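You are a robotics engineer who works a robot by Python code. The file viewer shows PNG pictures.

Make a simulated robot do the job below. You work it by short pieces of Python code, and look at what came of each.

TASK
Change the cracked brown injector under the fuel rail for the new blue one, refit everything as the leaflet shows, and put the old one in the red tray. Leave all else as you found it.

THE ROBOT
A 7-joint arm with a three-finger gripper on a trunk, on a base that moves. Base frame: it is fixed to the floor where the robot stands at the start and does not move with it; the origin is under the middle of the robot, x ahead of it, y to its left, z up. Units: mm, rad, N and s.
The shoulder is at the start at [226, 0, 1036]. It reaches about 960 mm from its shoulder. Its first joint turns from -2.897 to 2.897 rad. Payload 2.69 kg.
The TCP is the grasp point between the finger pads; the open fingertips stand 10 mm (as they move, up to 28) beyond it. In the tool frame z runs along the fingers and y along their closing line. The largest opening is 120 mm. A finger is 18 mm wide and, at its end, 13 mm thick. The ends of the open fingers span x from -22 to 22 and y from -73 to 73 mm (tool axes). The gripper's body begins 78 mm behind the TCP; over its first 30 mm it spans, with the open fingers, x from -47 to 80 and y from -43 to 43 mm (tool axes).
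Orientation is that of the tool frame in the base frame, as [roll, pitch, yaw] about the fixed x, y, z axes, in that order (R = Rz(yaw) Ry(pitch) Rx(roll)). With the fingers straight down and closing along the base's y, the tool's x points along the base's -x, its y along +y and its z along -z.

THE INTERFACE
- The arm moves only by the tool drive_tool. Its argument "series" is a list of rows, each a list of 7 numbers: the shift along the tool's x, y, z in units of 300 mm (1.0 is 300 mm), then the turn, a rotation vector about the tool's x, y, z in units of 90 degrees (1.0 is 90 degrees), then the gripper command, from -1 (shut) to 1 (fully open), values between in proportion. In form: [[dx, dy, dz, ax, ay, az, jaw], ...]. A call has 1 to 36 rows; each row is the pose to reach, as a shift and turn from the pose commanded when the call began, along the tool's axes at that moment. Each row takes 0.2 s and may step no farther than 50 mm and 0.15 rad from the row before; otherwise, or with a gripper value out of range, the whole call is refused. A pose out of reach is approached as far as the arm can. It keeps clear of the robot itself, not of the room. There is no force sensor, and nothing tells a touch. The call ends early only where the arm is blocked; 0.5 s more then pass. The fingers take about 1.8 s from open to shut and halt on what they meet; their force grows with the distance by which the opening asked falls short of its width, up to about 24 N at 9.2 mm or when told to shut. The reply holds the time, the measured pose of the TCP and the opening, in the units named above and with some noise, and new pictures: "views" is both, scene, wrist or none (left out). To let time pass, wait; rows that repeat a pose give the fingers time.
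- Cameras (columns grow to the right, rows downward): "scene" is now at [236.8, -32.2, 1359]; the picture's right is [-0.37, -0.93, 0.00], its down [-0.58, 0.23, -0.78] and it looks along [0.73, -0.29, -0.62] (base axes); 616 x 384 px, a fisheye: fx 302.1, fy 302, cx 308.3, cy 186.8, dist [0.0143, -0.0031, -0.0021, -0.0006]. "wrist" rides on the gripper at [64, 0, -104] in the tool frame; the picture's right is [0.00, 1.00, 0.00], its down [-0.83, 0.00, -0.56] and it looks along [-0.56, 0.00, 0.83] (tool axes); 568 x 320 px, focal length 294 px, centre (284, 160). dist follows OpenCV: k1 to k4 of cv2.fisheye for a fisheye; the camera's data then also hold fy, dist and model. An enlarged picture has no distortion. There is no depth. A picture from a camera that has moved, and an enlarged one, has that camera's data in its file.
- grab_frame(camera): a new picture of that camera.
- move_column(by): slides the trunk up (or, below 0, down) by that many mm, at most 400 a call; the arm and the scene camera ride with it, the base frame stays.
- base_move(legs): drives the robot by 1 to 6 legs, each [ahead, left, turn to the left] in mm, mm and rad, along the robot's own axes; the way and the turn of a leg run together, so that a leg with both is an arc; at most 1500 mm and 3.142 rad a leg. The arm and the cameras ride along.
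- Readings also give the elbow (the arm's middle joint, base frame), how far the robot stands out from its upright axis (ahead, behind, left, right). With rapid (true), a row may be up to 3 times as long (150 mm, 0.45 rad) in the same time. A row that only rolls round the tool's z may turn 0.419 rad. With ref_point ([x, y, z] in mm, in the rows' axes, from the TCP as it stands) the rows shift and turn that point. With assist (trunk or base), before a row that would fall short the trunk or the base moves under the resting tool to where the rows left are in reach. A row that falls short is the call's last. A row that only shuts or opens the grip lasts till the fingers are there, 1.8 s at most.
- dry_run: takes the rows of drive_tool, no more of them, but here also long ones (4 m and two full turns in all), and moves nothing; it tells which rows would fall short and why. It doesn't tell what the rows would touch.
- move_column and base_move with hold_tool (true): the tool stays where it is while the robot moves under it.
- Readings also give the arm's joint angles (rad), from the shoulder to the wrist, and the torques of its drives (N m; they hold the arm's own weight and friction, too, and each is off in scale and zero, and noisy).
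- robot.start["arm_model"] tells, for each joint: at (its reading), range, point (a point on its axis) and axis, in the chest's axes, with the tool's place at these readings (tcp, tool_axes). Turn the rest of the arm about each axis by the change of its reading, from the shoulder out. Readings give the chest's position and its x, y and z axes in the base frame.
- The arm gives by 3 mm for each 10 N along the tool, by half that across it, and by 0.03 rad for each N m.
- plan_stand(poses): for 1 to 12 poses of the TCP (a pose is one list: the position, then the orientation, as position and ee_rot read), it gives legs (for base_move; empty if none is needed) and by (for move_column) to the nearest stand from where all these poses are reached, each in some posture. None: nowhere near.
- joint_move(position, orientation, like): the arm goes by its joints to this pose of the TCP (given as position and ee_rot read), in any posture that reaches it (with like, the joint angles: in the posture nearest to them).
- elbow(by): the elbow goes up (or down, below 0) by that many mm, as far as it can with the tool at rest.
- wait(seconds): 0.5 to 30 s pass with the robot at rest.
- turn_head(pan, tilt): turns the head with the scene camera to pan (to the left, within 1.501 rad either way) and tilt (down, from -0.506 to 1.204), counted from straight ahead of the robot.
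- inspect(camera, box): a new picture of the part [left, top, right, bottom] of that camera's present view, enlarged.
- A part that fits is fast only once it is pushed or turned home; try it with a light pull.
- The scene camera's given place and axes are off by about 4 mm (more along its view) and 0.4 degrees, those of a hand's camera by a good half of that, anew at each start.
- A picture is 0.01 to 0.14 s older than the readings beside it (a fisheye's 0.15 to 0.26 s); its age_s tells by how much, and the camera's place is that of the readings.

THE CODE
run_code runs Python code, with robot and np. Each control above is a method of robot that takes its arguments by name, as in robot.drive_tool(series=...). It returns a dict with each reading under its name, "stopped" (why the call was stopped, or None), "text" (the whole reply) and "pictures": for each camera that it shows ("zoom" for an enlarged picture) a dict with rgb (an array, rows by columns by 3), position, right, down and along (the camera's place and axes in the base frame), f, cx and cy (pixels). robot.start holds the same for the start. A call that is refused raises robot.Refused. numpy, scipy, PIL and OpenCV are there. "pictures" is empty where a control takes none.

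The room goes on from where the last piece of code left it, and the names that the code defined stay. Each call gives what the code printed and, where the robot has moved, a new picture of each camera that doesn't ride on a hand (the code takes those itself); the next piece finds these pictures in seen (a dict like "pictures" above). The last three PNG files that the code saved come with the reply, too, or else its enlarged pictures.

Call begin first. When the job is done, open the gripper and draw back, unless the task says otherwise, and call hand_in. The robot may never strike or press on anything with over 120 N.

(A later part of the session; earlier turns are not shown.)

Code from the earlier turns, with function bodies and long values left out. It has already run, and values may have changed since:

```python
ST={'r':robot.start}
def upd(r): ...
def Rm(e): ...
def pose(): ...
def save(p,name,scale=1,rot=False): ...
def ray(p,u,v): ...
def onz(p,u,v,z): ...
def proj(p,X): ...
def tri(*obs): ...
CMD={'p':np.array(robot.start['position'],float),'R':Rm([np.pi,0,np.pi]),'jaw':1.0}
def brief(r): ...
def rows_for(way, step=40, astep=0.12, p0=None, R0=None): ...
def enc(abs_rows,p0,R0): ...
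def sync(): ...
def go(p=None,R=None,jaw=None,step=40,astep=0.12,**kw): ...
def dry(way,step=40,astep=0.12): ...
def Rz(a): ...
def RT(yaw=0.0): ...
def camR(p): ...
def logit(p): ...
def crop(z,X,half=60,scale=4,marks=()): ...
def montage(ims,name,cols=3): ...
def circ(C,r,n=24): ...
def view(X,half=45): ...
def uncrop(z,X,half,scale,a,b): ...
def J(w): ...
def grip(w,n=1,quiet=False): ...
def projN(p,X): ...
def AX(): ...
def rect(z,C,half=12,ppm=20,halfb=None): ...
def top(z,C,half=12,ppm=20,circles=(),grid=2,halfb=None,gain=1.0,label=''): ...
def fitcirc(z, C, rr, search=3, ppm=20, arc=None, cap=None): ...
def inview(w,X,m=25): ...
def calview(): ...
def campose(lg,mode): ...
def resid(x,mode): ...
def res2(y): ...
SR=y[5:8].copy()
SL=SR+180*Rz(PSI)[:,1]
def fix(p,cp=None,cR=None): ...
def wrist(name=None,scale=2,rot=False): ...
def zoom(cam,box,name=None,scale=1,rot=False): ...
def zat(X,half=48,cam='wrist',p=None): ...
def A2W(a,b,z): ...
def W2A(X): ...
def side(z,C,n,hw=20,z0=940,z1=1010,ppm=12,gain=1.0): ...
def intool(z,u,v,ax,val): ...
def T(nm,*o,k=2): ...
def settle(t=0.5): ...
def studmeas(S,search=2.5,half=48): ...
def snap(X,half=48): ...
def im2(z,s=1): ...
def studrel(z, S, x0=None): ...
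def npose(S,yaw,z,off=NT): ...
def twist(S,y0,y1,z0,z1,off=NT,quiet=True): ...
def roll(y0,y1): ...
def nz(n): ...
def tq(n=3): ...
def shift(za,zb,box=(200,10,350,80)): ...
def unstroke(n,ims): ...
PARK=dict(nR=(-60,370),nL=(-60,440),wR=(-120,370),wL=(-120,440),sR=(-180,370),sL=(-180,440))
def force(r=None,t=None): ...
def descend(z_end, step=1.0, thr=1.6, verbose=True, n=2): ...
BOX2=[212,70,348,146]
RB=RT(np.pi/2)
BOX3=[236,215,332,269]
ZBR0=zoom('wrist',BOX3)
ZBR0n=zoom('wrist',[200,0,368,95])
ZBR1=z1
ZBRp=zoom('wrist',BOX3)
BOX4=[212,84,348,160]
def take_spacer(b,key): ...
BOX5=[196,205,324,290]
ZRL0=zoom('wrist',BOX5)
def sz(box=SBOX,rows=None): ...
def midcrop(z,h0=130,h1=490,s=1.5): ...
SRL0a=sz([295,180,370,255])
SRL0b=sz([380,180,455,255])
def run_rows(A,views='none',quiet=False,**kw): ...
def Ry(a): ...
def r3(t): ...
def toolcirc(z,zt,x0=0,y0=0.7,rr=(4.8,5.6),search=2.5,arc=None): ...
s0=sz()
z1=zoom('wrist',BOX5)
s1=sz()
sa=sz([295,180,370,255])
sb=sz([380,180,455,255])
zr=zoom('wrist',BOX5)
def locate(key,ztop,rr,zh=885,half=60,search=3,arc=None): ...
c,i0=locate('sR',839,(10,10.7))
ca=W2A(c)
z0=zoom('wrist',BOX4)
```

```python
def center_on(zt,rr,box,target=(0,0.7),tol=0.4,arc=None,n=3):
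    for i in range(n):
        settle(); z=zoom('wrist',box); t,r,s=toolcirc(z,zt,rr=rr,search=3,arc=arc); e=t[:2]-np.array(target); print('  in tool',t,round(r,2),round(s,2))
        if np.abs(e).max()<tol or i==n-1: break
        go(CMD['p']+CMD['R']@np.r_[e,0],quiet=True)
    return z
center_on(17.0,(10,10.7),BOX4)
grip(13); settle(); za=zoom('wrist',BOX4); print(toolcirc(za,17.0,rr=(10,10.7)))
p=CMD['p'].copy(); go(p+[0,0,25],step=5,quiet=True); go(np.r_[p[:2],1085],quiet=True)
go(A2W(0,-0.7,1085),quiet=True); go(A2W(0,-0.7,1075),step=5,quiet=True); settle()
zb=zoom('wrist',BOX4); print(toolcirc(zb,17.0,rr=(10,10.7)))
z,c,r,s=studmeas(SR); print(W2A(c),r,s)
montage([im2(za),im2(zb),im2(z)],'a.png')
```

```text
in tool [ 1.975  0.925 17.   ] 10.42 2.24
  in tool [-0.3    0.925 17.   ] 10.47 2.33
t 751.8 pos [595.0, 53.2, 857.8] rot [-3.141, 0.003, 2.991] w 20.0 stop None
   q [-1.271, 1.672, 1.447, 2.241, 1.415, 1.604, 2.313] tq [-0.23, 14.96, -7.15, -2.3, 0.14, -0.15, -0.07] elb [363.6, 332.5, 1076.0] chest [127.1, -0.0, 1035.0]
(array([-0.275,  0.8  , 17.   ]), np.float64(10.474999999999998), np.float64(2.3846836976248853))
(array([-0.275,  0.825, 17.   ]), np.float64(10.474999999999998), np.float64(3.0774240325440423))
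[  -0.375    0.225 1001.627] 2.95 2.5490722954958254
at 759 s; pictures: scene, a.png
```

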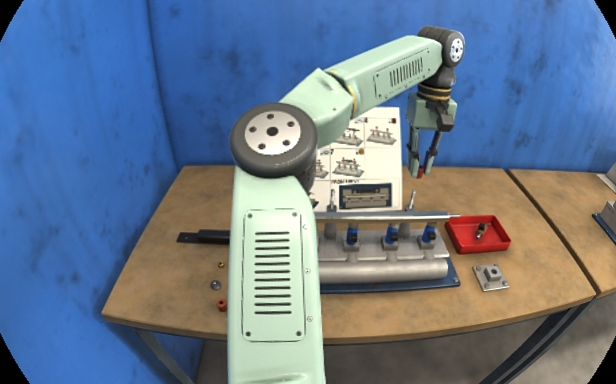

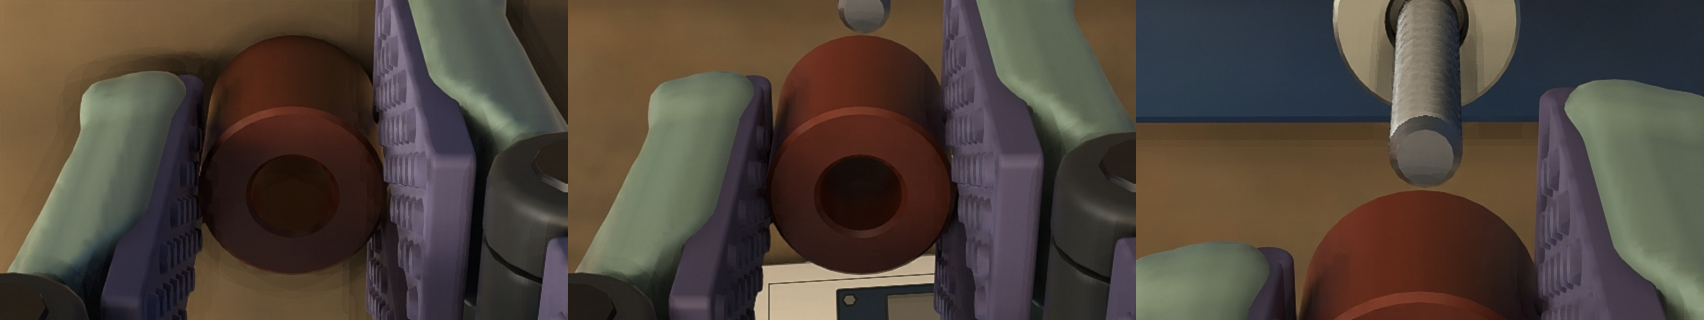

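```python
go(A2W(-0.55,-0.6,1045),step=5,quiet=True)
hit=descend(1033,step=1.5,thr=1.6); print(hit)
ims=[im2(zoom('wrist',BOX4))]
if not hit:
    go(A2W(-0.5,-0.6,999),step=3,quiet=True); print(descend(990,step=1.5,thr=1.6)); ims.append(im2(zoom('wrist',BOX4)))
montage(ims,'a.png')
```

```text
1043.5 [721.7, -312.3, 1045.0] [22.29  -6.835 -4.9    0.195 -0.11 ] 27.77
1042.0 [720.8, -310.9, 1043.1] [22.33  -6.725 -5.2    0.11  -0.155] 27.99
1040.5 [721.5, -312.0, 1041.2] [22.19  -6.845 -4.915  0.19  -0.13 ] 27.68
1039.0 [720.5, -310.8, 1040.3] [22.045 -6.96  -5.135  0.165 -0.14 ] 27.73
1037.5 [720.8, -311.6, 1038.5] [22.13  -6.68  -5.22   0.14  -0.125] 27.79
1036.0 [720.9, -311.3, 1037.6] [22.08  -6.765 -5.105  0.165 -0.1  ] 27.68
1034.5 [720.9, -311.7, 1035.4] [21.965 -7.055 -5.19   0.17  -0.13 ] 27.71
1033.0 [721.5, -311.6, 1033.8] [22.21  -6.93  -5.13   0.155 -0.12 ] 27.88
False
997.5 [722.0, -311.3, 997.8] [22.04  -7.43  -4.86   0.14  -0.145] 27.67
996.0 [719.7, -311.1, 998.7] [22.4   -7.17  -4.425  0.185 -0.115] 27.65
994.5 [720.5, -311.8, 996.5] [21.85  -7.485 -4.605  0.15  -0.15 ] 27.32
993.0 [721.0, -310.9, 994.6] [21.995 -7.015 -4.65   0.165 -0.055] 27.35
991.5 [720.9, -310.9, 994.6] [20.605 -6.59  -4.415  0.08  -0.04 ] 25.67
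True
at 783 s; pictures: scene, a.png
```

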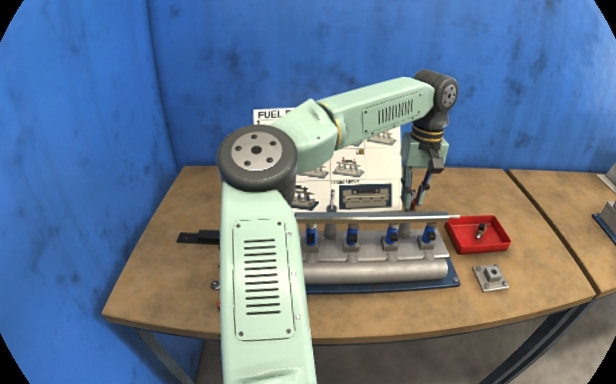

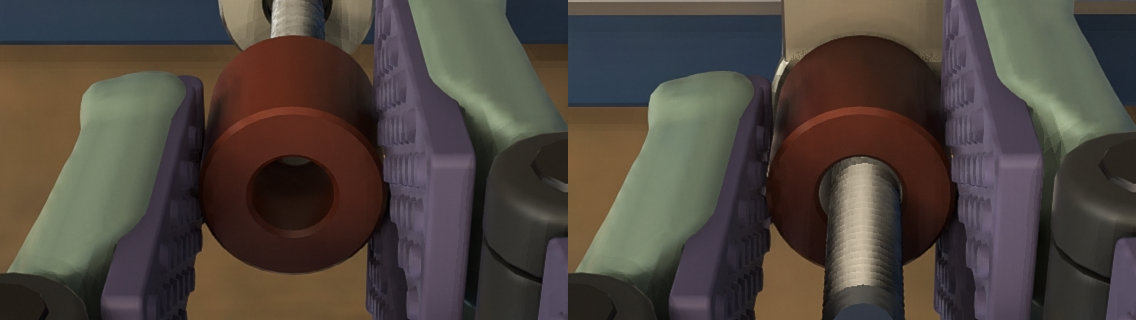

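```python
go(A2W(-0.4,-0.3,992.6),quiet=True); grip(32,quiet=True); settle(); ims=[im2(zoom('wrist',BOX4))]
go(A2W(-0.4,-0.3,1060),step=10,quiet=True)
c,i0=locate('sL',839,(10,10.7))
go(A2W(PARK['sL'][0],PARK['sL'][1]+0.3,856.0),step=6,quiet=True)
center_on(17.0,(10,10.7),BOX4)
grip(13); settle()
p=CMD['p'].copy(); go(p+[0,0,25],step=5,quiet=True); go(np.r_[p[:2],1085],quiet=True)
go(A2W(0,179.3,1085),quiet=True); go(A2W(0,179.3,1076),step=5,quiet=True); settle()
zb=zoom('wrist',BOX4); t,r,s=toolcirc(zb,17.0,rr=(10,10.7)); print(t,r,s)
z,c,r,s=studmeas(SL); print(W2A(c),r,s)
TGT=c-CMD['R']@np.r_[t[:2],0]; print(W2A(TGT))
montage(ims+[im2(zb),im2(z)],'a.png')
```

```text
sL [-177.8    412.675  839.   ] 10.524999999999999 2.130150018600335
  in tool [-1.525  1.15  17.   ] 10.55 2.25
  in tool [ 0.075  0.1   17.   ] 10.55 2.26
  in tool [ 0.075  1.15  17.   ] 10.55 2.12
t 796.7 pos [606.0, 121.3, 856.8] rot [-3.141, 0.001, 2.991] w 20.2 stop None
   q [-1.393, 1.642, 1.454, 2.157, 1.447, 1.627, 2.52] tq [0.21, 15.68, -7.64, -1.86, 0.17, -0.18, -0.09] elb [327.0, 347.1, 1067.6] chest [126.2, 0.6, 1036.8]
[-0.   0.8 17. ] 10.549999999999999 3.3725188964046904
[   0.2    180.475 1001.627] 2.95 2.4773103123832114
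[   0.2    179.675 1001.627]
at 804 s; pictures: scene, a.png
```

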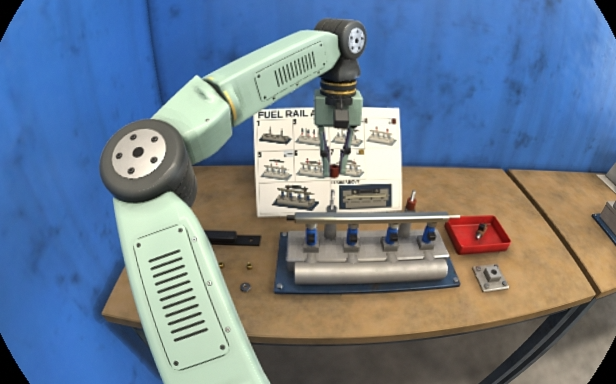

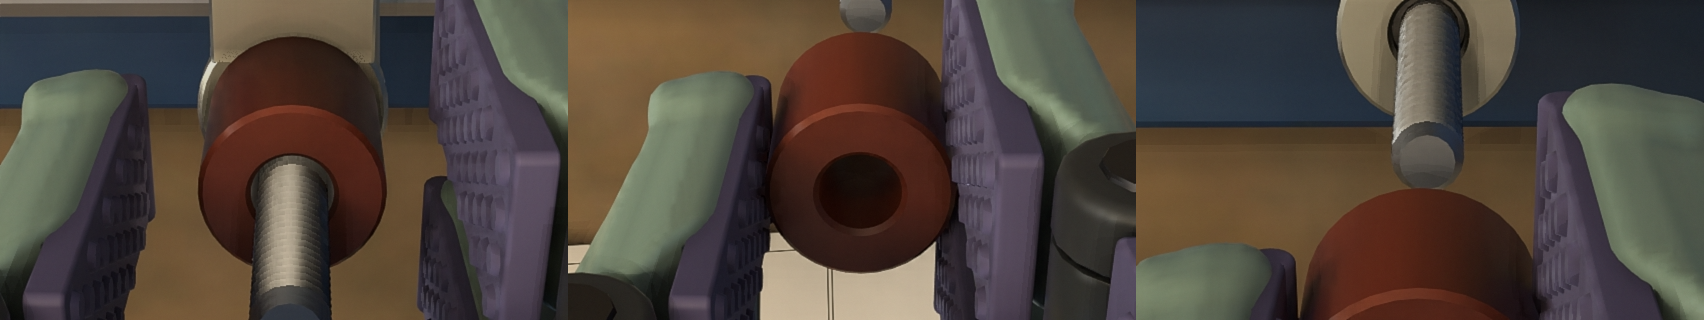

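```python
go(A2W(-0.1,179.6,1045),step=5,quiet=True)
hit=descend(1033,step=2,thr=1.6); print(hit)
ims=[im2(zoom('wrist',BOX4))]
if not hit:
    go(A2W(-0.2,179.6,998),step=3,quiet=True); print(descend(989,step=1.5,thr=1.6)); ims.append(im2(zoom('wrist',BOX4)))
montage(ims,'a.png')
```

```text
1043.0 [748.4, -133.2, 1044.7] [19.575 -7.29  -5.515  0.16  -0.14 ] 25.62
1041.0 [748.6, -133.4, 1043.1] [19.695 -7.175 -5.53   0.165 -0.135] 25.72
1039.0 [749.5, -132.6, 1040.7] [19.815 -7.465 -5.59   0.185 -0.15 ] 25.97
1037.0 [748.3, -134.0, 1037.7] [19.88  -6.93  -5.425  0.185 -0.1  ] 25.76
1035.0 [748.6, -133.7, 1035.6] [19.75  -7.255 -5.205  0.15  -0.1  ] 25.57
1033.0 [748.1, -134.5, 1034.6] [19.695 -7.295 -5.53   0.13  -0.11 ] 25.75
False
996.5 [747.6, -132.7, 997.3] [19.82  -7.585 -5.13   0.19  -0.15 ] 25.69
995.0 [748.6, -133.2, 996.4] [19.97  -7.73  -5.13   0.15  -0.095] 25.88
993.5 [748.3, -133.4, 995.0] [19.915 -7.73  -4.95   0.185 -0.145] 25.7
992.0 [747.9, -134.1, 993.1] [19.495 -7.225 -4.6    0.075 -0.055] 24.88
990.5 [747.8, -134.1, 993.0] [17.825 -6.44  -3.995  0.015 -0.145] 22.55
True
at 825 s; pictures: scene, a.png
```

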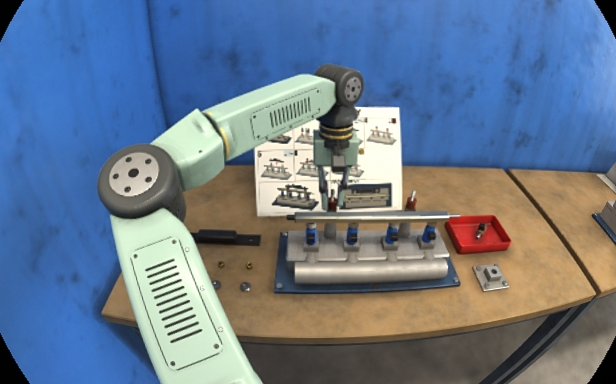

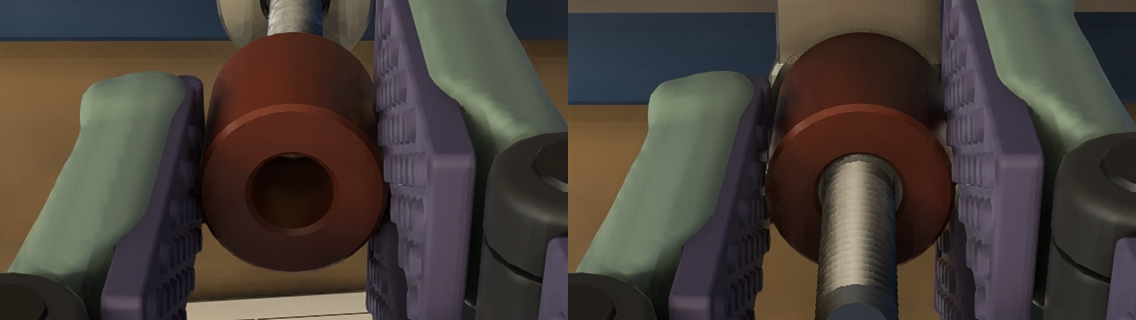

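```python
go(A2W(-0.2,179.5,992.2),quiet=True); grip(32,quiet=True); settle()
go(A2W(-0.2,179.5,1060),step=10,quiet=True); grip(44,quiet=True)
go(A2W(*PARK['br'],1060),RB,quiet=True); go(A2W(*PARK['br'],890),step=30,quiet=True); go(A2W(*PARK['br'],855),step=6,quiet=True); settle()
z0=zoom('wrist',BOX3); z0n=zoom('wrist',[200,0,368,95])
montage([im2(ZBR1),im2(ZBRp),im2(z0),im2(ZBR0n),im2(z0n)],'a.png')
```

```text
at 836 s; pictures: scene, a.png
```

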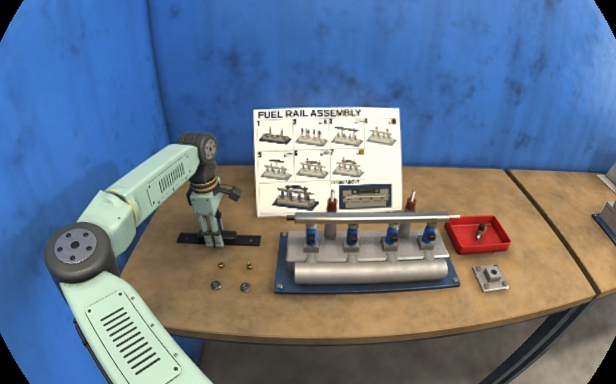

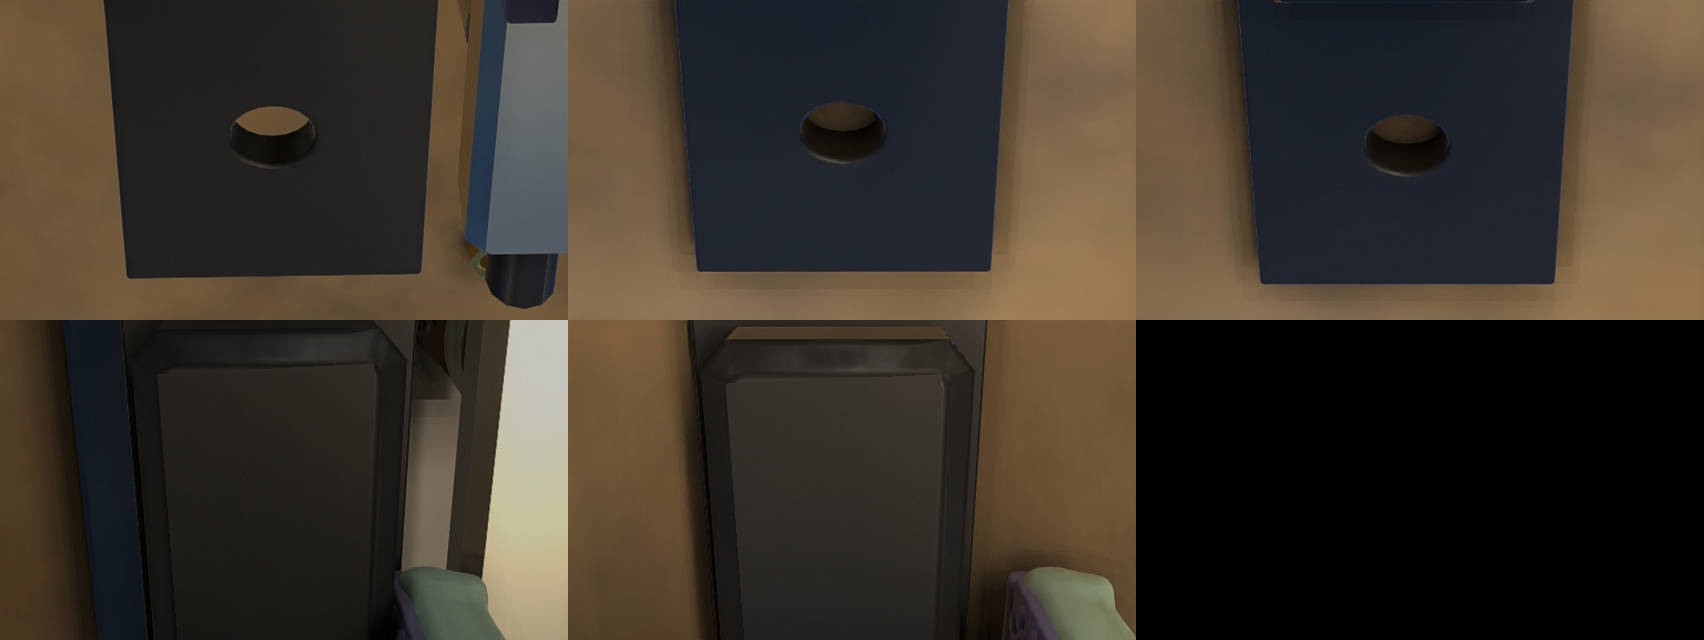

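```python
go(CMD['p']+1.2*AX()[1],quiet=True); settle(); grip(0); settle()
p=CMD['p'].copy(); go(p+[0,0,25],step=5,quiet=True); go(np.r_[p[:2],1080],step=25,quiet=True)
go(A2W(0,90,1080),step=25,quiet=True); go(A2W(0,90,1050),step=6,quiet=True); settle()
z1=zoom('wrist',BOX3); z1n=zoom('wrist',[200,0,368,95]); z2=zat(SL,48)
sa=sz([300,160,364,224]); sb=sz([380,160,444,224])
for z in (ZBR1,z1): print(toolcirc(z,32.3,x0=-90,y0=0,rr=(4.8,5.6),search=3))
montage([im2(ZBR1),im2(z1),im2(z2),im2(ZBR0n),im2(z1n)],'a.png'); montage([im2(sa),im2(sb)],'b.png')
```

```text
t 837.4 pos [821.3, 150.2, 855.2] rot [3.138, -0.005, -1.716] w 29.8 stop None
   q [-0.89, 1.778, 1.702, 1.292, 1.33, 1.506, 1.339] tq [-0.19, 23.94, -7.77, -2.94, 0.14, -0.24, -0.1] elb [476.6, 253.8, 1107.7] chest [125.9, 0.9, 1036.9]
(array([-90.475,   0.55 ,  32.3  ]), np.float64(4.999999999999999), np.float64(2.406590127547398))
(array([-90.225,   0.275,  32.3  ]), np.float64(4.974999999999999), np.float64(2.4129464242082665))
at 847 s; pictures: scene, a.png, b.png
```

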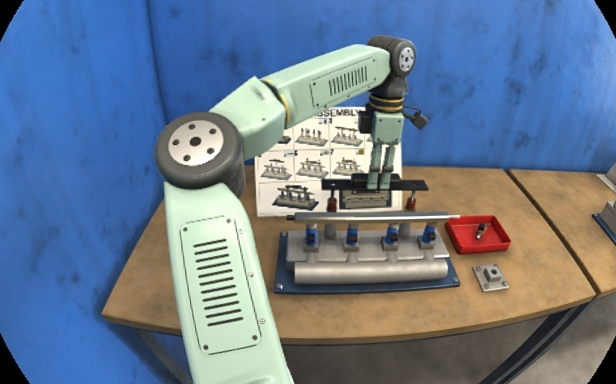

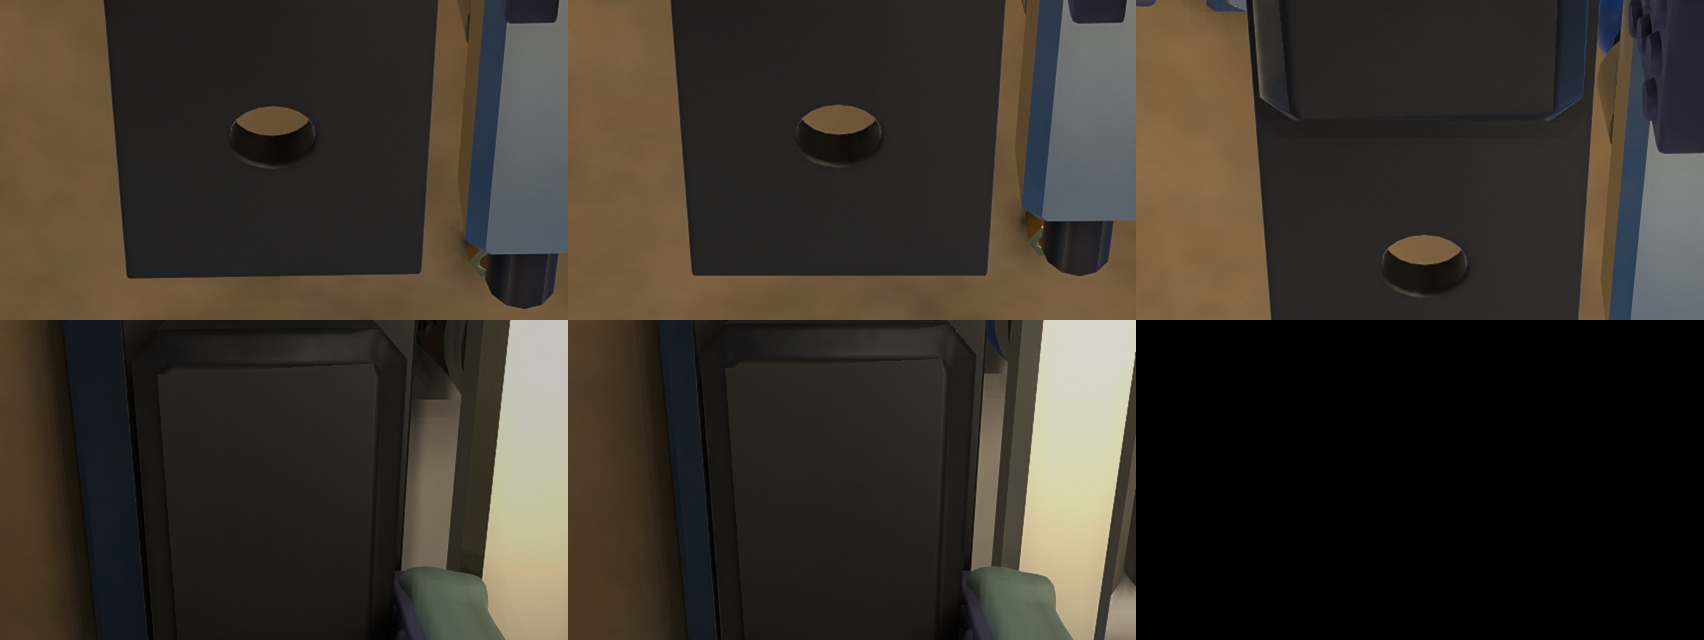

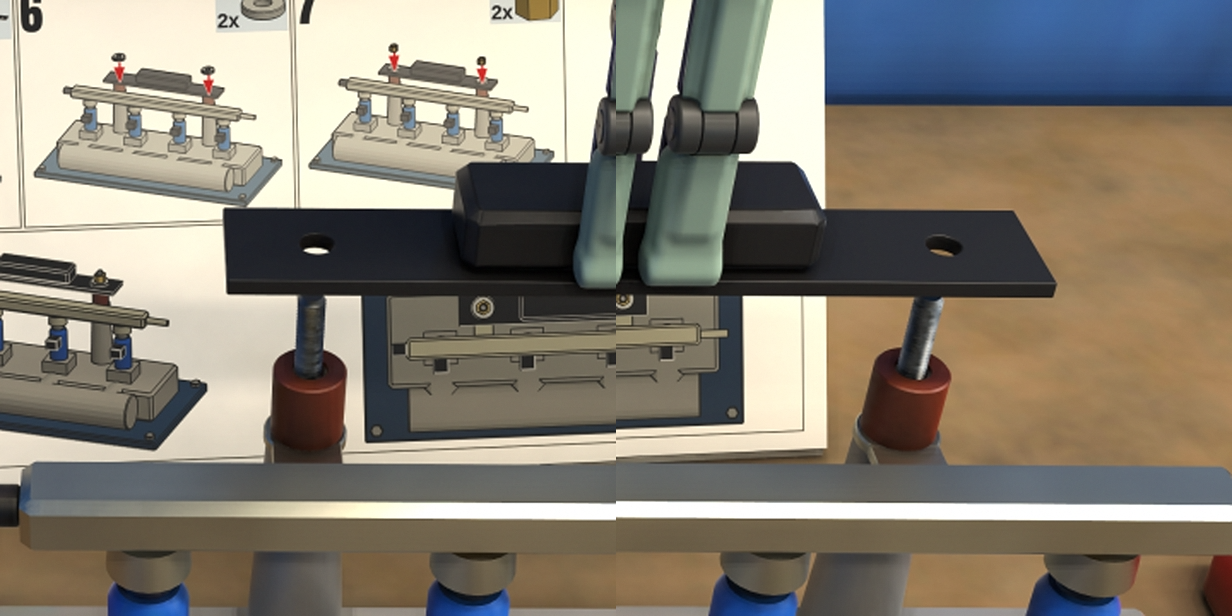

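```python
go(A2W(0.2,90.1,1043),step=3,quiet=True)
hit=descend(1031,step=1.5,thr=1.6); print(hit)
z1=zoom('wrist',BOX3); sa=sz([300,160,364,224]); sb=sz([380,160,444,224])
montage([im2(z1),im2(sa),im2(sb)],'a.png')
```

```text
1041.5 [735.1, -222.4, 1042.6] [20.98  -7.11  -5.605  0.105 -0.145] 27.04
1040.0 [735.6, -221.3, 1040.9] [20.985 -7.225 -5.255  0.15  -0.13 ] 26.83
1038.5 [735.3, -221.5, 1039.5] [20.905 -7.37  -5.51   0.125 -0.19 ] 26.97
1037.0 [734.5, -222.5, 1038.1] [20.6   -7.545 -5.37   0.125 -0.17 ] 26.62
1035.5 [735.4, -221.9, 1038.1] [20.685 -7.475 -5.61   0.14  -0.135] 26.85
1034.0 [735.0, -222.1, 1034.2] [20.52  -7.485 -5.44   0.14  -0.17 ] 26.57
1032.5 [736.5, -221.4, 1034.2] [21.045 -7.46  -5.23   0.145 -0.135] 26.94
1031.0 [735.7, -222.4, 1032.2] [20.975 -7.33  -5.55   0.14  -0.155] 27.06
False
at 859 s; pictures: scene, a.png
```

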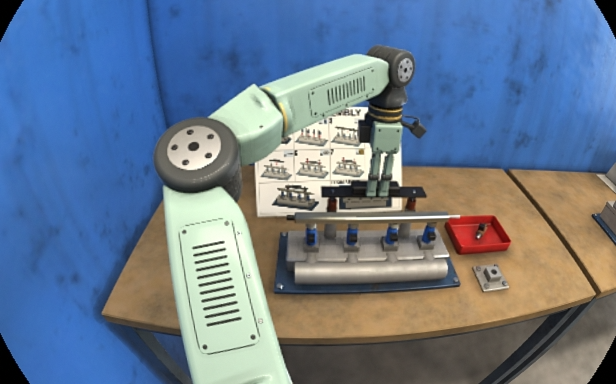

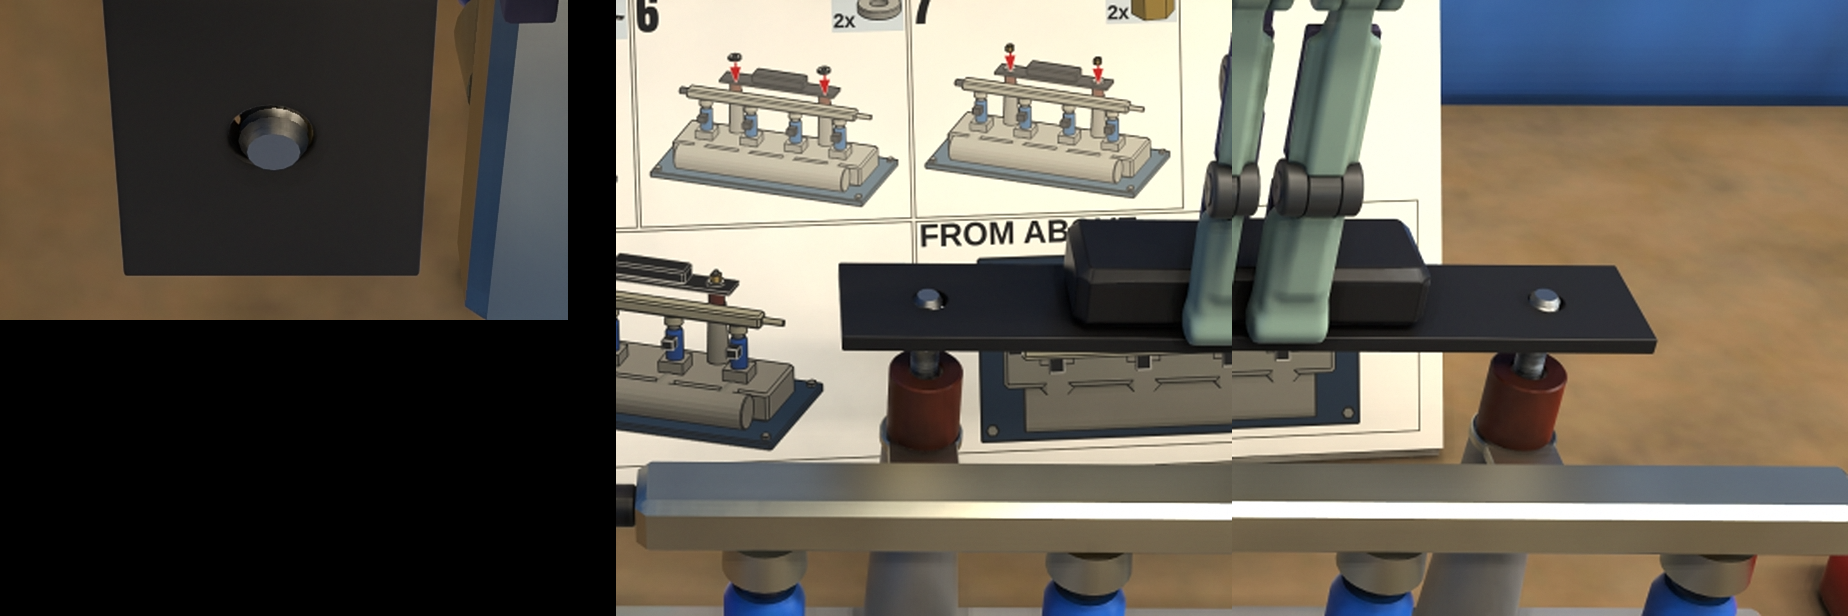

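```python
go(A2W(0.1,90.5,1018),step=2,quiet=True)
print(descend(1010.5,step=1.5,thr=1.6))
go(A2W(0.1,90.5,1013),quiet=True); grip(42,quiet=True); settle(); z1=zoom('wrist',BOX3); s=sz()
go(A2W(0.1,90.5,1060),step=10,quiet=True); grip(32,quiet=True)
c,i0=locate('wR',822.5,(11.6,12.4))
go(A2W(PARK['wR'][0],PARK['wR'][1]+0.3,852),step=6,quiet=True)
z=center_on(30.0,(11.6,12.4),BOX2)
montage([im2(ZBR0),im2(z1),i0,im2(z)],'a.png',2); midcrop(s).save('b.png')
```

```text
1016.5 [735.0, -222.4, 1017.2] [20.965 -7.65  -5.25   0.15  -0.165] 26.94
1015.0 [736.1, -221.7, 1016.8] [20.73  -7.5   -5.29   0.1   -0.165] 26.68
1013.5 [736.1, -222.7, 1015.6] [20.445 -7.495 -5.235  0.05  -0.155] 26.36
1012.0 [736.1, -222.7, 1015.4] [19.61  -6.57  -4.52   0.085  0.02 ] 24.74
True
wR [-121.375  371.6    822.5  ] 11.774999999999999 3.539114812270323
  in tool [ 0.05   1.475 30.   ] 12.05 3.91
  in tool [ 0.05  0.45 30.  ] 12.05 3.78
at 879 s; pictures: scene, a.png, b.png
```

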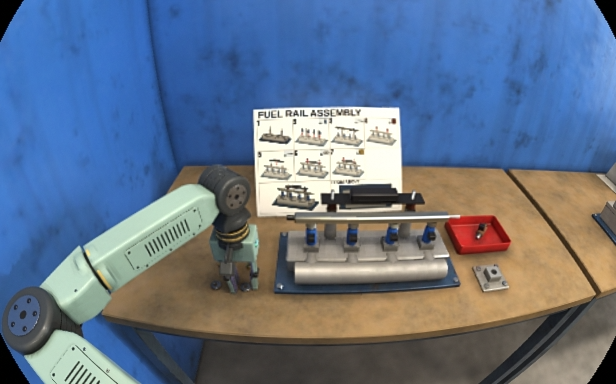

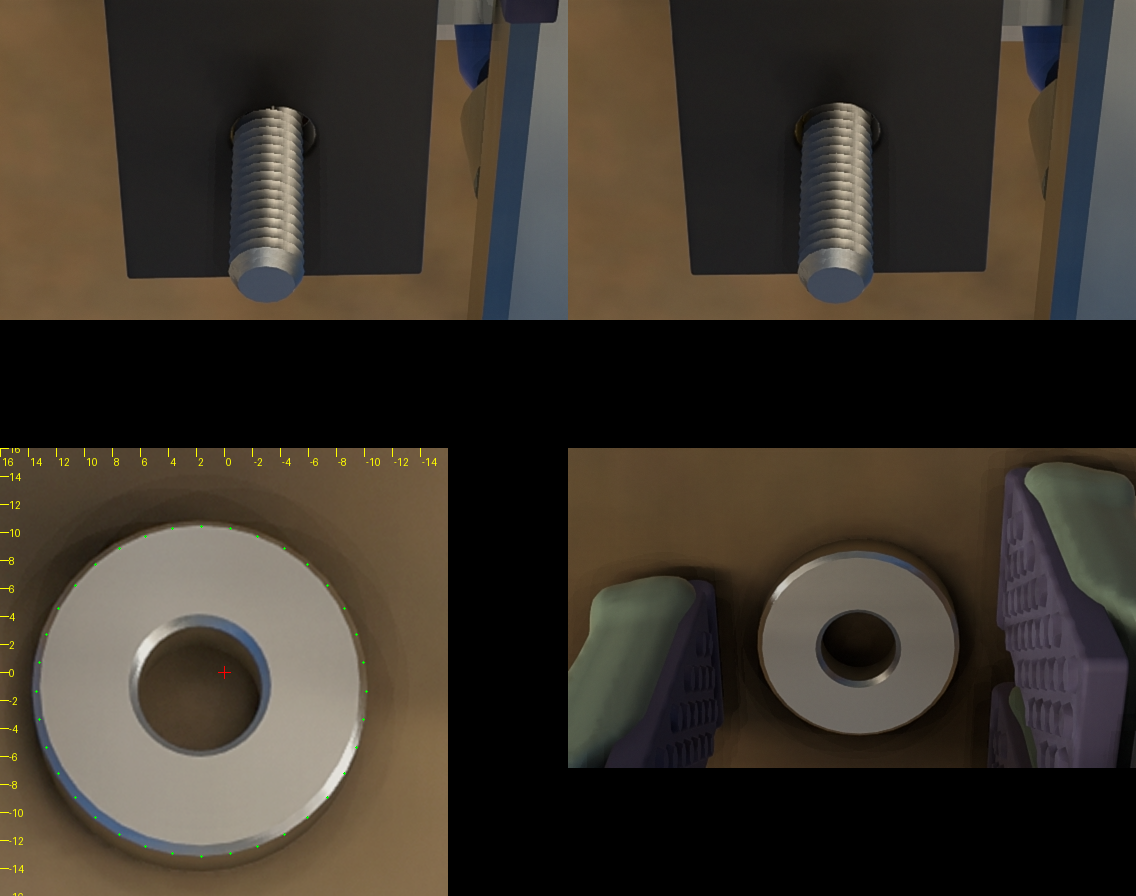

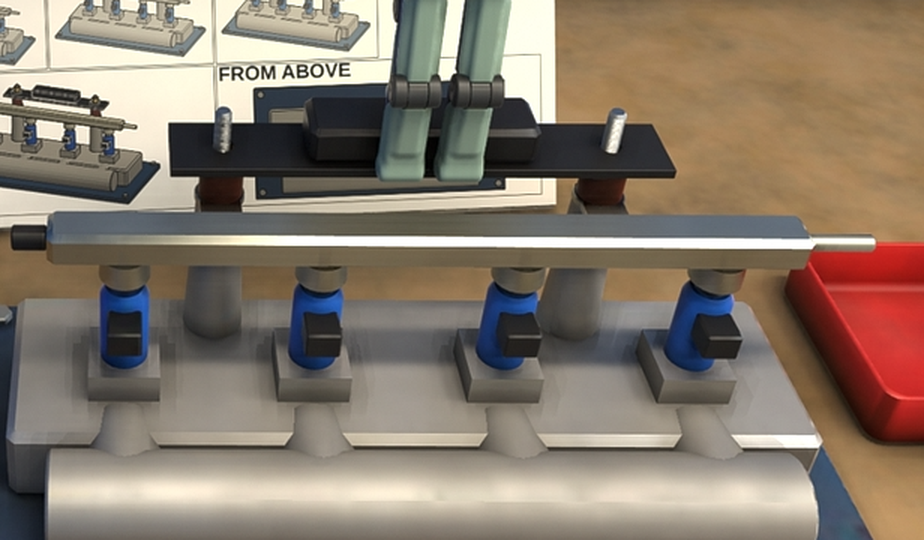

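```python
def pick_washer():
    grip(30,quiet=True)
    p=CMD['p'].copy(); p[2]=851; go(p,quiet=True)
    hit=descend(845.5,step=0.8,thr=1.0); print(hit)
    go(CMD['p']+[0,0,1.6],quiet=True); settle(); grip(18); settle(); za=zoom('wrist',BOX2); print(toolcirc(za,26.5,rr=(11.6,12.4)))
    p=CMD['p'].copy(); go(p+[0,0,6],step=2,quiet=True); go(p+[0,0,25],step=5,quiet=True); settle(); zb=zoom('wrist',BOX2)
    print(toolcirc(zb,26.5,rr=(11.6,12.4)),ST['r']['grip_width'])
    return [im2(za),im2(zb)]
def hover(b,S,zt,rr,box,zh=1066):
    p=CMD['p'].copy(); go(np.r_[p[:2],1080],quiet=True)
    go(A2W(0,b-0.7,1080),quiet=True); go(A2W(0,b-0.7,zh),step=5,quiet=True); settle()
    zb=zoom('wrist',box); t,r,s=toolcirc(zb,zt,rr=rr); print('in tool',t,r,s)
    z,c,r,s=studmeas(S); print('stud',W2A(c),r,s)
    TGT=c-CMD['R']@np.r_[t[:2],0]; print('target',W2A(TGT))
    return TGT,[im2(zb),im2(z)]
ims=pick_washer()
if 22.5<ST['r']['grip_width']<24.5:
    TGT,i=hover(0,SR,26.5,(11.6,12.4),BOX2); ims+=i
montage(ims,'a.png',2)
```

```text
850.2 [657.0, 73.1, 851.7] [17.125 -7.945 -1.555  0.15  -0.155] 20.6
849.4 [659.0, 74.5, 850.7] [16.795 -7.735 -1.74   0.13  -0.08 ] 20.33
848.6 [659.1, 73.5, 849.3] [16.96 -7.96 -1.66  0.17 -0.17] 20.51
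847.8 [659.1, 73.5, 849.3] [16.805 -7.85  -2.     0.175 -0.12 ] 20.56
847.0 [659.1, 73.5, 848.7] [16.485 -7.56  -1.445  0.085 -0.105] 19.76
846.2 [657.9, 74.1, 848.2] [16.335 -6.905 -1.535  0.075 -0.115] 19.48
True
t 890.1 pos [657.9, 74.1, 848.3] rot [-3.141, -0.002, 2.993] w 23.2 stop None
   q [-1.187, 1.648, 1.492, 2.025, 1.466, 1.609, 2.445] tq [0.11, 17.04, -8.02, -1.56, 0.21, -0.12, -0.02] elb [394.2, 320.6, 1065.8] chest [126.4, -0.4, 1036.1]
(array([-0.525,  0.725, 26.5  ]), np.float64(12.149999999999999), np.float64(3.4539709851688007))
(array([-0.825,  0.75 , 26.5  ]), np.float64(11.575), np.float64(3.22934685418168)) 23.2
in tool [-2.4   0.05 26.5 ] 12.374999999999996 0.9901365814217292
stud [  -0.425    0.825 1001.627] 2.95 3.7834395182230076
target [  -2.825    0.775 1001.627]
at 899 s; pictures: scene, a.png
```

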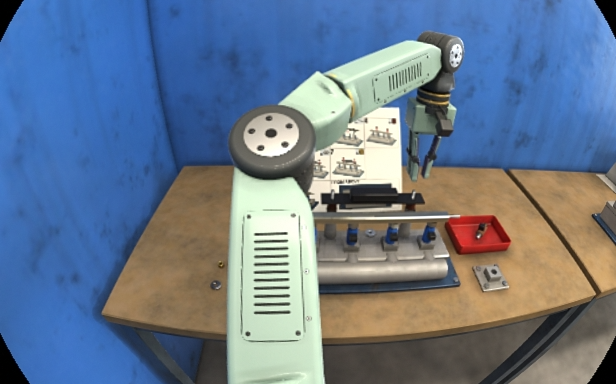

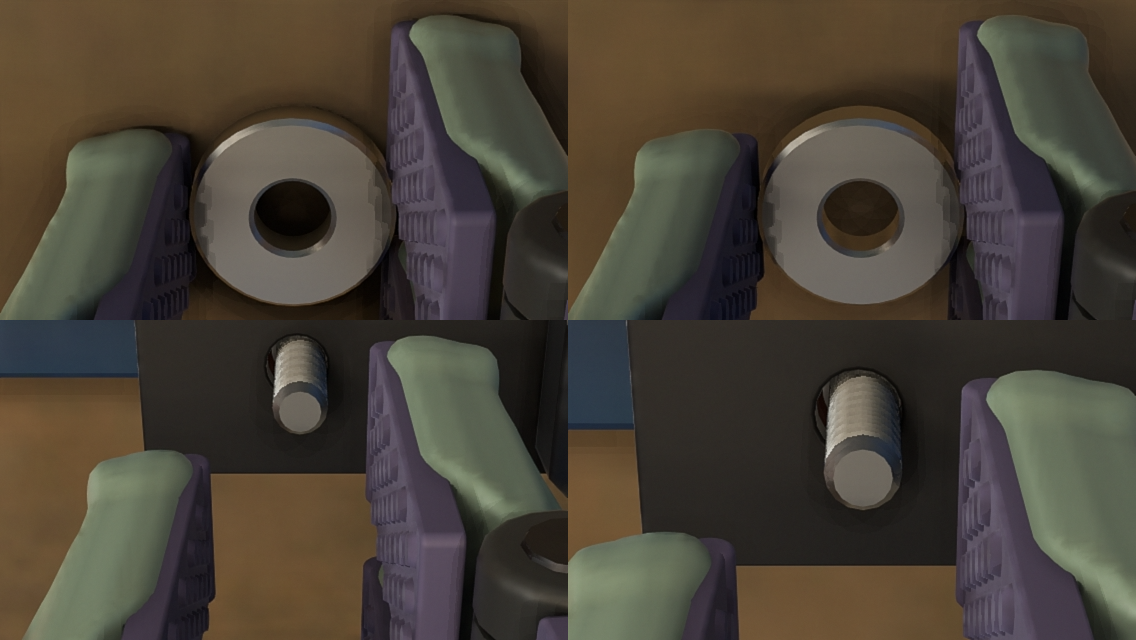

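```python
brief(ST['r'])
s=sz([330,195,410,265]); save(s,'a.png',1.6); SW=s
s2=sz([270,170,470,300]); save(s2,'b.png',1.6)
```

```text
t 898.9 pos [722.2, -312.0, 1066.7] rot [-3.141, -0.002, 2.994] w 17.8 stop None
   q [-0.072, 2.037, 1.497, 1.14, 1.164, 1.822, 2.152] tq [-0.1, 22.44, -6.55, -5.06, 0.13, -0.15, 0.01] elb [549.1, -13.7, 1201.2] chest [126.4, -0.4, 1035.8]
at 899 s; pictures: a.png, b.png
```

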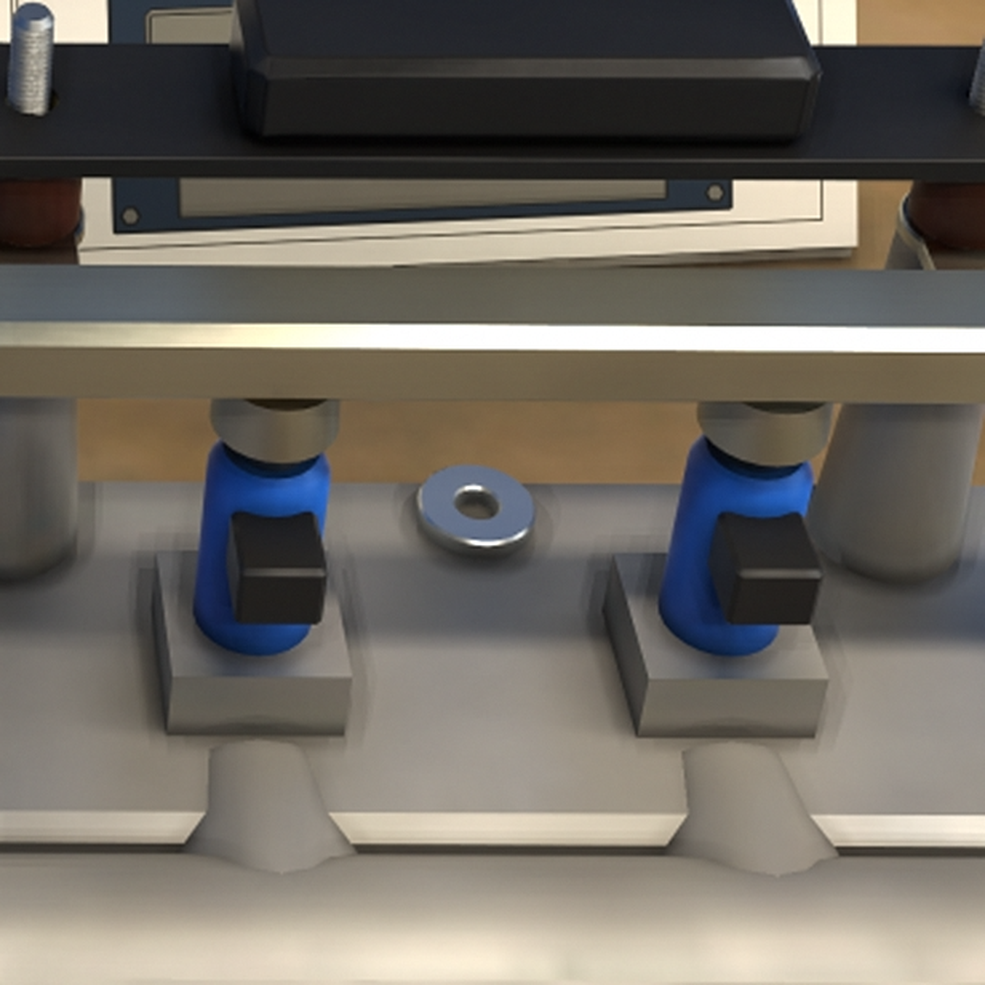

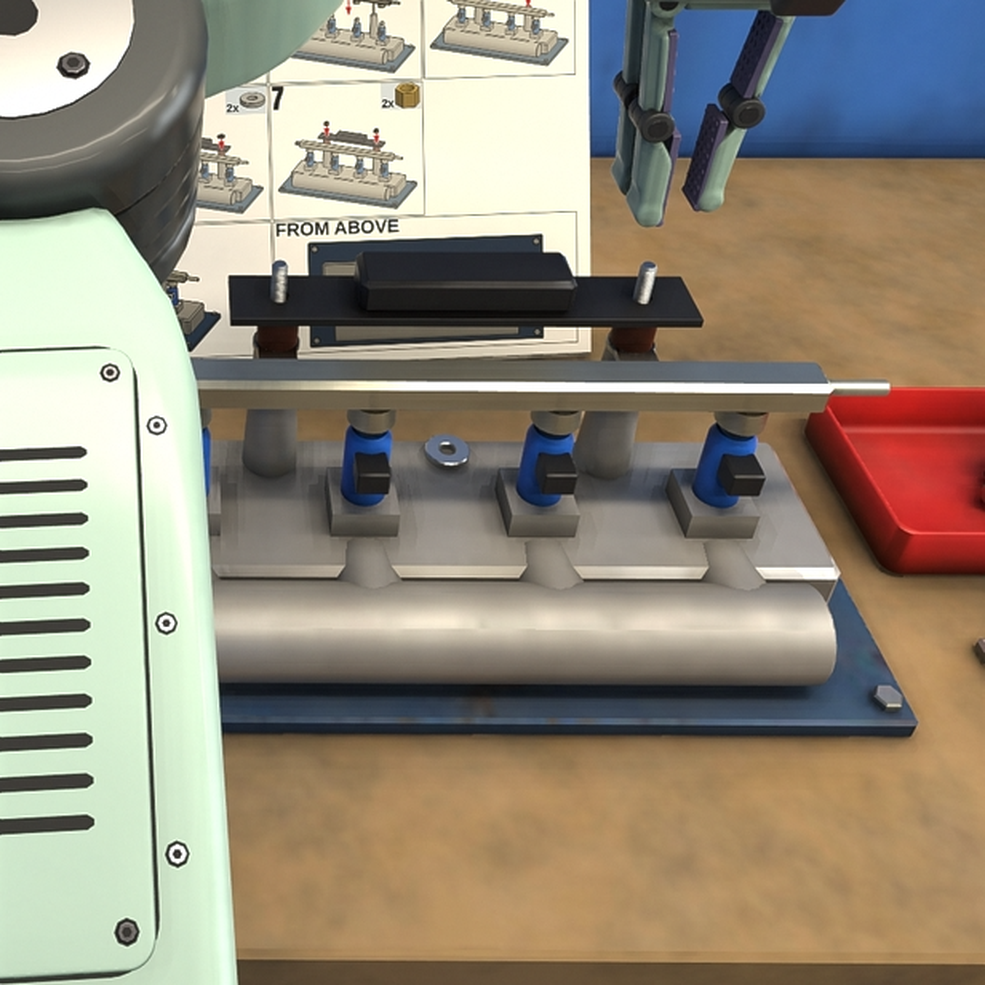

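```python
print(W2A(onz(SW,475/1.6,502/1.6,878)))
grip(42,quiet=True)
go(A2W(0,90,1066),RB,quiet=True); go(A2W(0.1,90.4,1040),step=10,quiet=True); go(A2W(0.1,90.4,1013.3),step=6,quiet=True); settle(); z0=zoom('wrist',BOX3)
grip(0); settle()
go(A2W(0.1,90.4,1017),step=1,quiet=True); go(A2W(0.1,90.3,1044),step=2.5,quiet=True); settle(); z1=zoom('wrist',BOX3); ZBR2=z1
print(toolcirc(z1,32.3,x0=-90,y0=0,rr=(4.8,5.6),search=3))
go(A2W(0,90,1080),step=10,quiet=True)
go(A2W(*PARK['br'],1080),step=20,quiet=True); go(A2W(*PARK['br'],880),step=20,quiet=True); go(A2W(*PARK['br'],858),step=6,quiet=True)
print(descend(851,thr=1.0)); z2=zoom('wrist',BOX3)
montage([im2(z0),im2(z1),im2(z2)],'a.png')
```

```text
[  2.728  75.064 878.   ]
t 906.6 pos [734.6, -222.0, 1015.4] rot [-3.14, -0.001, -1.72] w 30.0 stop None
   q [-0.353, 1.988, 1.482, 1.408, 1.171, 1.714, 0.614] tq [-0.23, 20.39, -7.53, -5.61, 0.17, -0.11, -0.02] elb [548.6, 79.0, 1187.2] chest [126.7, -0.4, 1036.4]
(array([-89.125,   0.3  ,  32.3  ]), np.float64(4.949999999999999), np.float64(2.4222899365248103))
857.0 [820.5, 149.4, 858.3] [24.055 -7.75  -1.79   0.13  -0.14 ] 27.63
856.0 [820.3, 149.5, 856.8] [24.005 -8.005 -1.88   0.185 -0.165] 27.72
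855.0 [820.3, 149.5, 856.8] [22.44  -7.305 -1.465  0.025 -0.12 ] 25.66
True
at 925 s; pictures: scene, a.png
```

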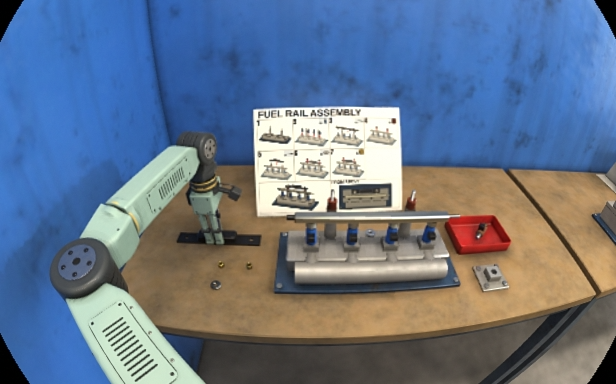

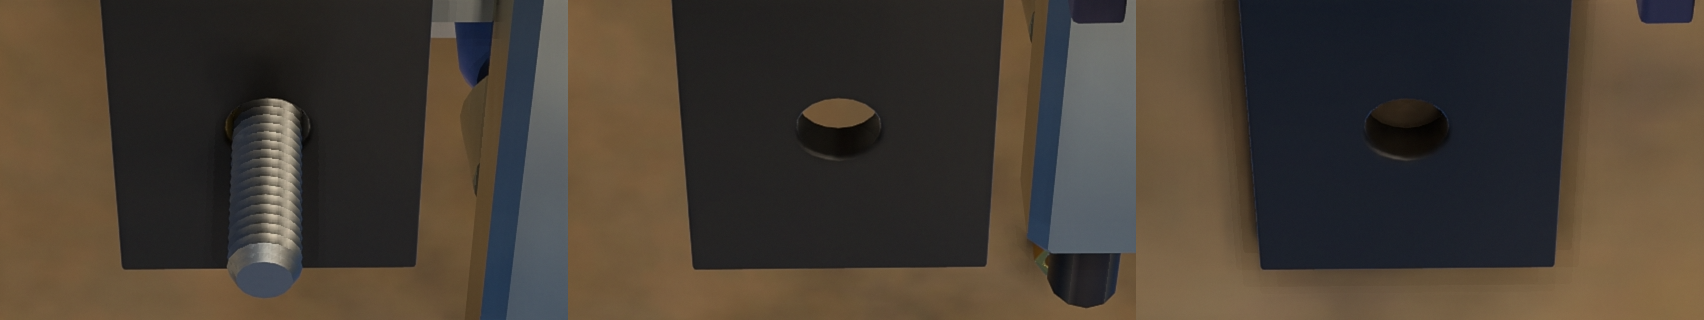

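```python
go(A2W(*PARK['br'],855.5),quiet=True); grip(44,quiet=True); settle(); ZBRp=zoom('wrist',BOX3)
go(A2W(*PARK['br'],890),step=10,quiet=True); go(A2W(*PARK['br'],960),quiet=True); grip(32,quiet=True)
go(A2W(*PARK['wL'],960),RT(0),quiet=True); go(A2W(*PARK['wL'],880),step=20,quiet=True); go(A2W(PARK['wL'][0],PARK['wL'][1]+0.3,852),step=6,quiet=True)
center_on(30.0,(11.9,12.3),BOX2); grip(30,quiet=True)
print(descend(845.5,step=0.8,thr=1.0))
go(CMD['p']+[0,0,1.6],quiet=True); settle(); PW=CMD['p'].copy()
def hole(z,zt=26.0): 
    t,r,s=toolcirc(z,zt,rr=(4.8,5.3),search=2); return np.round(t[:2],2),round(r,2),round(s,2)
grip(18); settle(); ims=[]
z=zoom('wrist',BOX2); print(hole(z)); ims.append(im2(z))
go(PW+[0,0,4],step=2,quiet=True)
for i in range(3):
    settle(6); z=zoom('wrist',BOX2); print(hole(z),ST['r']['grip_width']); ims.append(im2(z))
for i in range(2):
    go(PW+[0,0,4]+70*AX()[1],quiet=True); go(PW+[0,0,4],quiet=True); settle(); z=zoom('wrist',BOX2); print(hole(z),ST['r']['grip_width']); ims.append(im2(z))
montage(ims,'a.png')
```

```text
in tool [-0.2  0.6 30. ] 12.05 3.87
851.2 [668.7, 142.2, 852.5] [17.66  -8.165 -1.455  0.195 -0.145] 21.13
850.4 [668.7, 142.2, 852.5] [17.655 -8.24  -1.46   0.22  -0.17 ] 21.15
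849.6 [668.1, 142.8, 850.7] [17.94  -7.93  -1.315  0.14  -0.105] 21.24
848.8 [668.0, 142.5, 850.1] [17.64  -8.255 -1.4    0.175 -0.135] 21.1
848.0 [667.7, 142.7, 848.9] [17.935 -7.905 -1.255  0.205 -0.11 ] 21.18
847.2 [667.7, 142.8, 848.3] [17.095 -7.635 -1.3    0.11  -0.05 ] 20.3
846.4 [667.8, 140.4, 848.5] [17.105 -7.33  -0.9    0.09  -0.07 ] 19.93
True
t 948.8 pos [668.8, 141.5, 849.3] rot [3.138, 0.001, 2.992] w 22.6 stop None
   q [-1.281, 1.632, 1.487, 1.936, 1.487, 1.627, 2.632] tq [-0.18, 17.46, -8.39, -1.42, 0.2, -0.1, -0.06] elb [364.9, 333.0, 1063.6] chest [125.3, -0.8, 1037.0]
(array([-0.25,  0.75]), np.float64(5.1), np.float64(3.64))
(array([-0.25,  0.75]), np.float64(5.1), np.float64(3.63)) 22.6
(array([-0.25,  0.75]), np.float64(5.1), np.float64(3.67)) 22.6
(array([-0.25,  0.75]), np.float64(5.1), np.float64(3.77)) 22.6
(array([-0.25,  0.75]), np.float64(5.1), np.float64(3.67)) 22.6
(array([-0.28,  0.75]), np.float64(5.1), np.float64(3.61)) 22.6
at 972 s; pictures: scene, a.png
```

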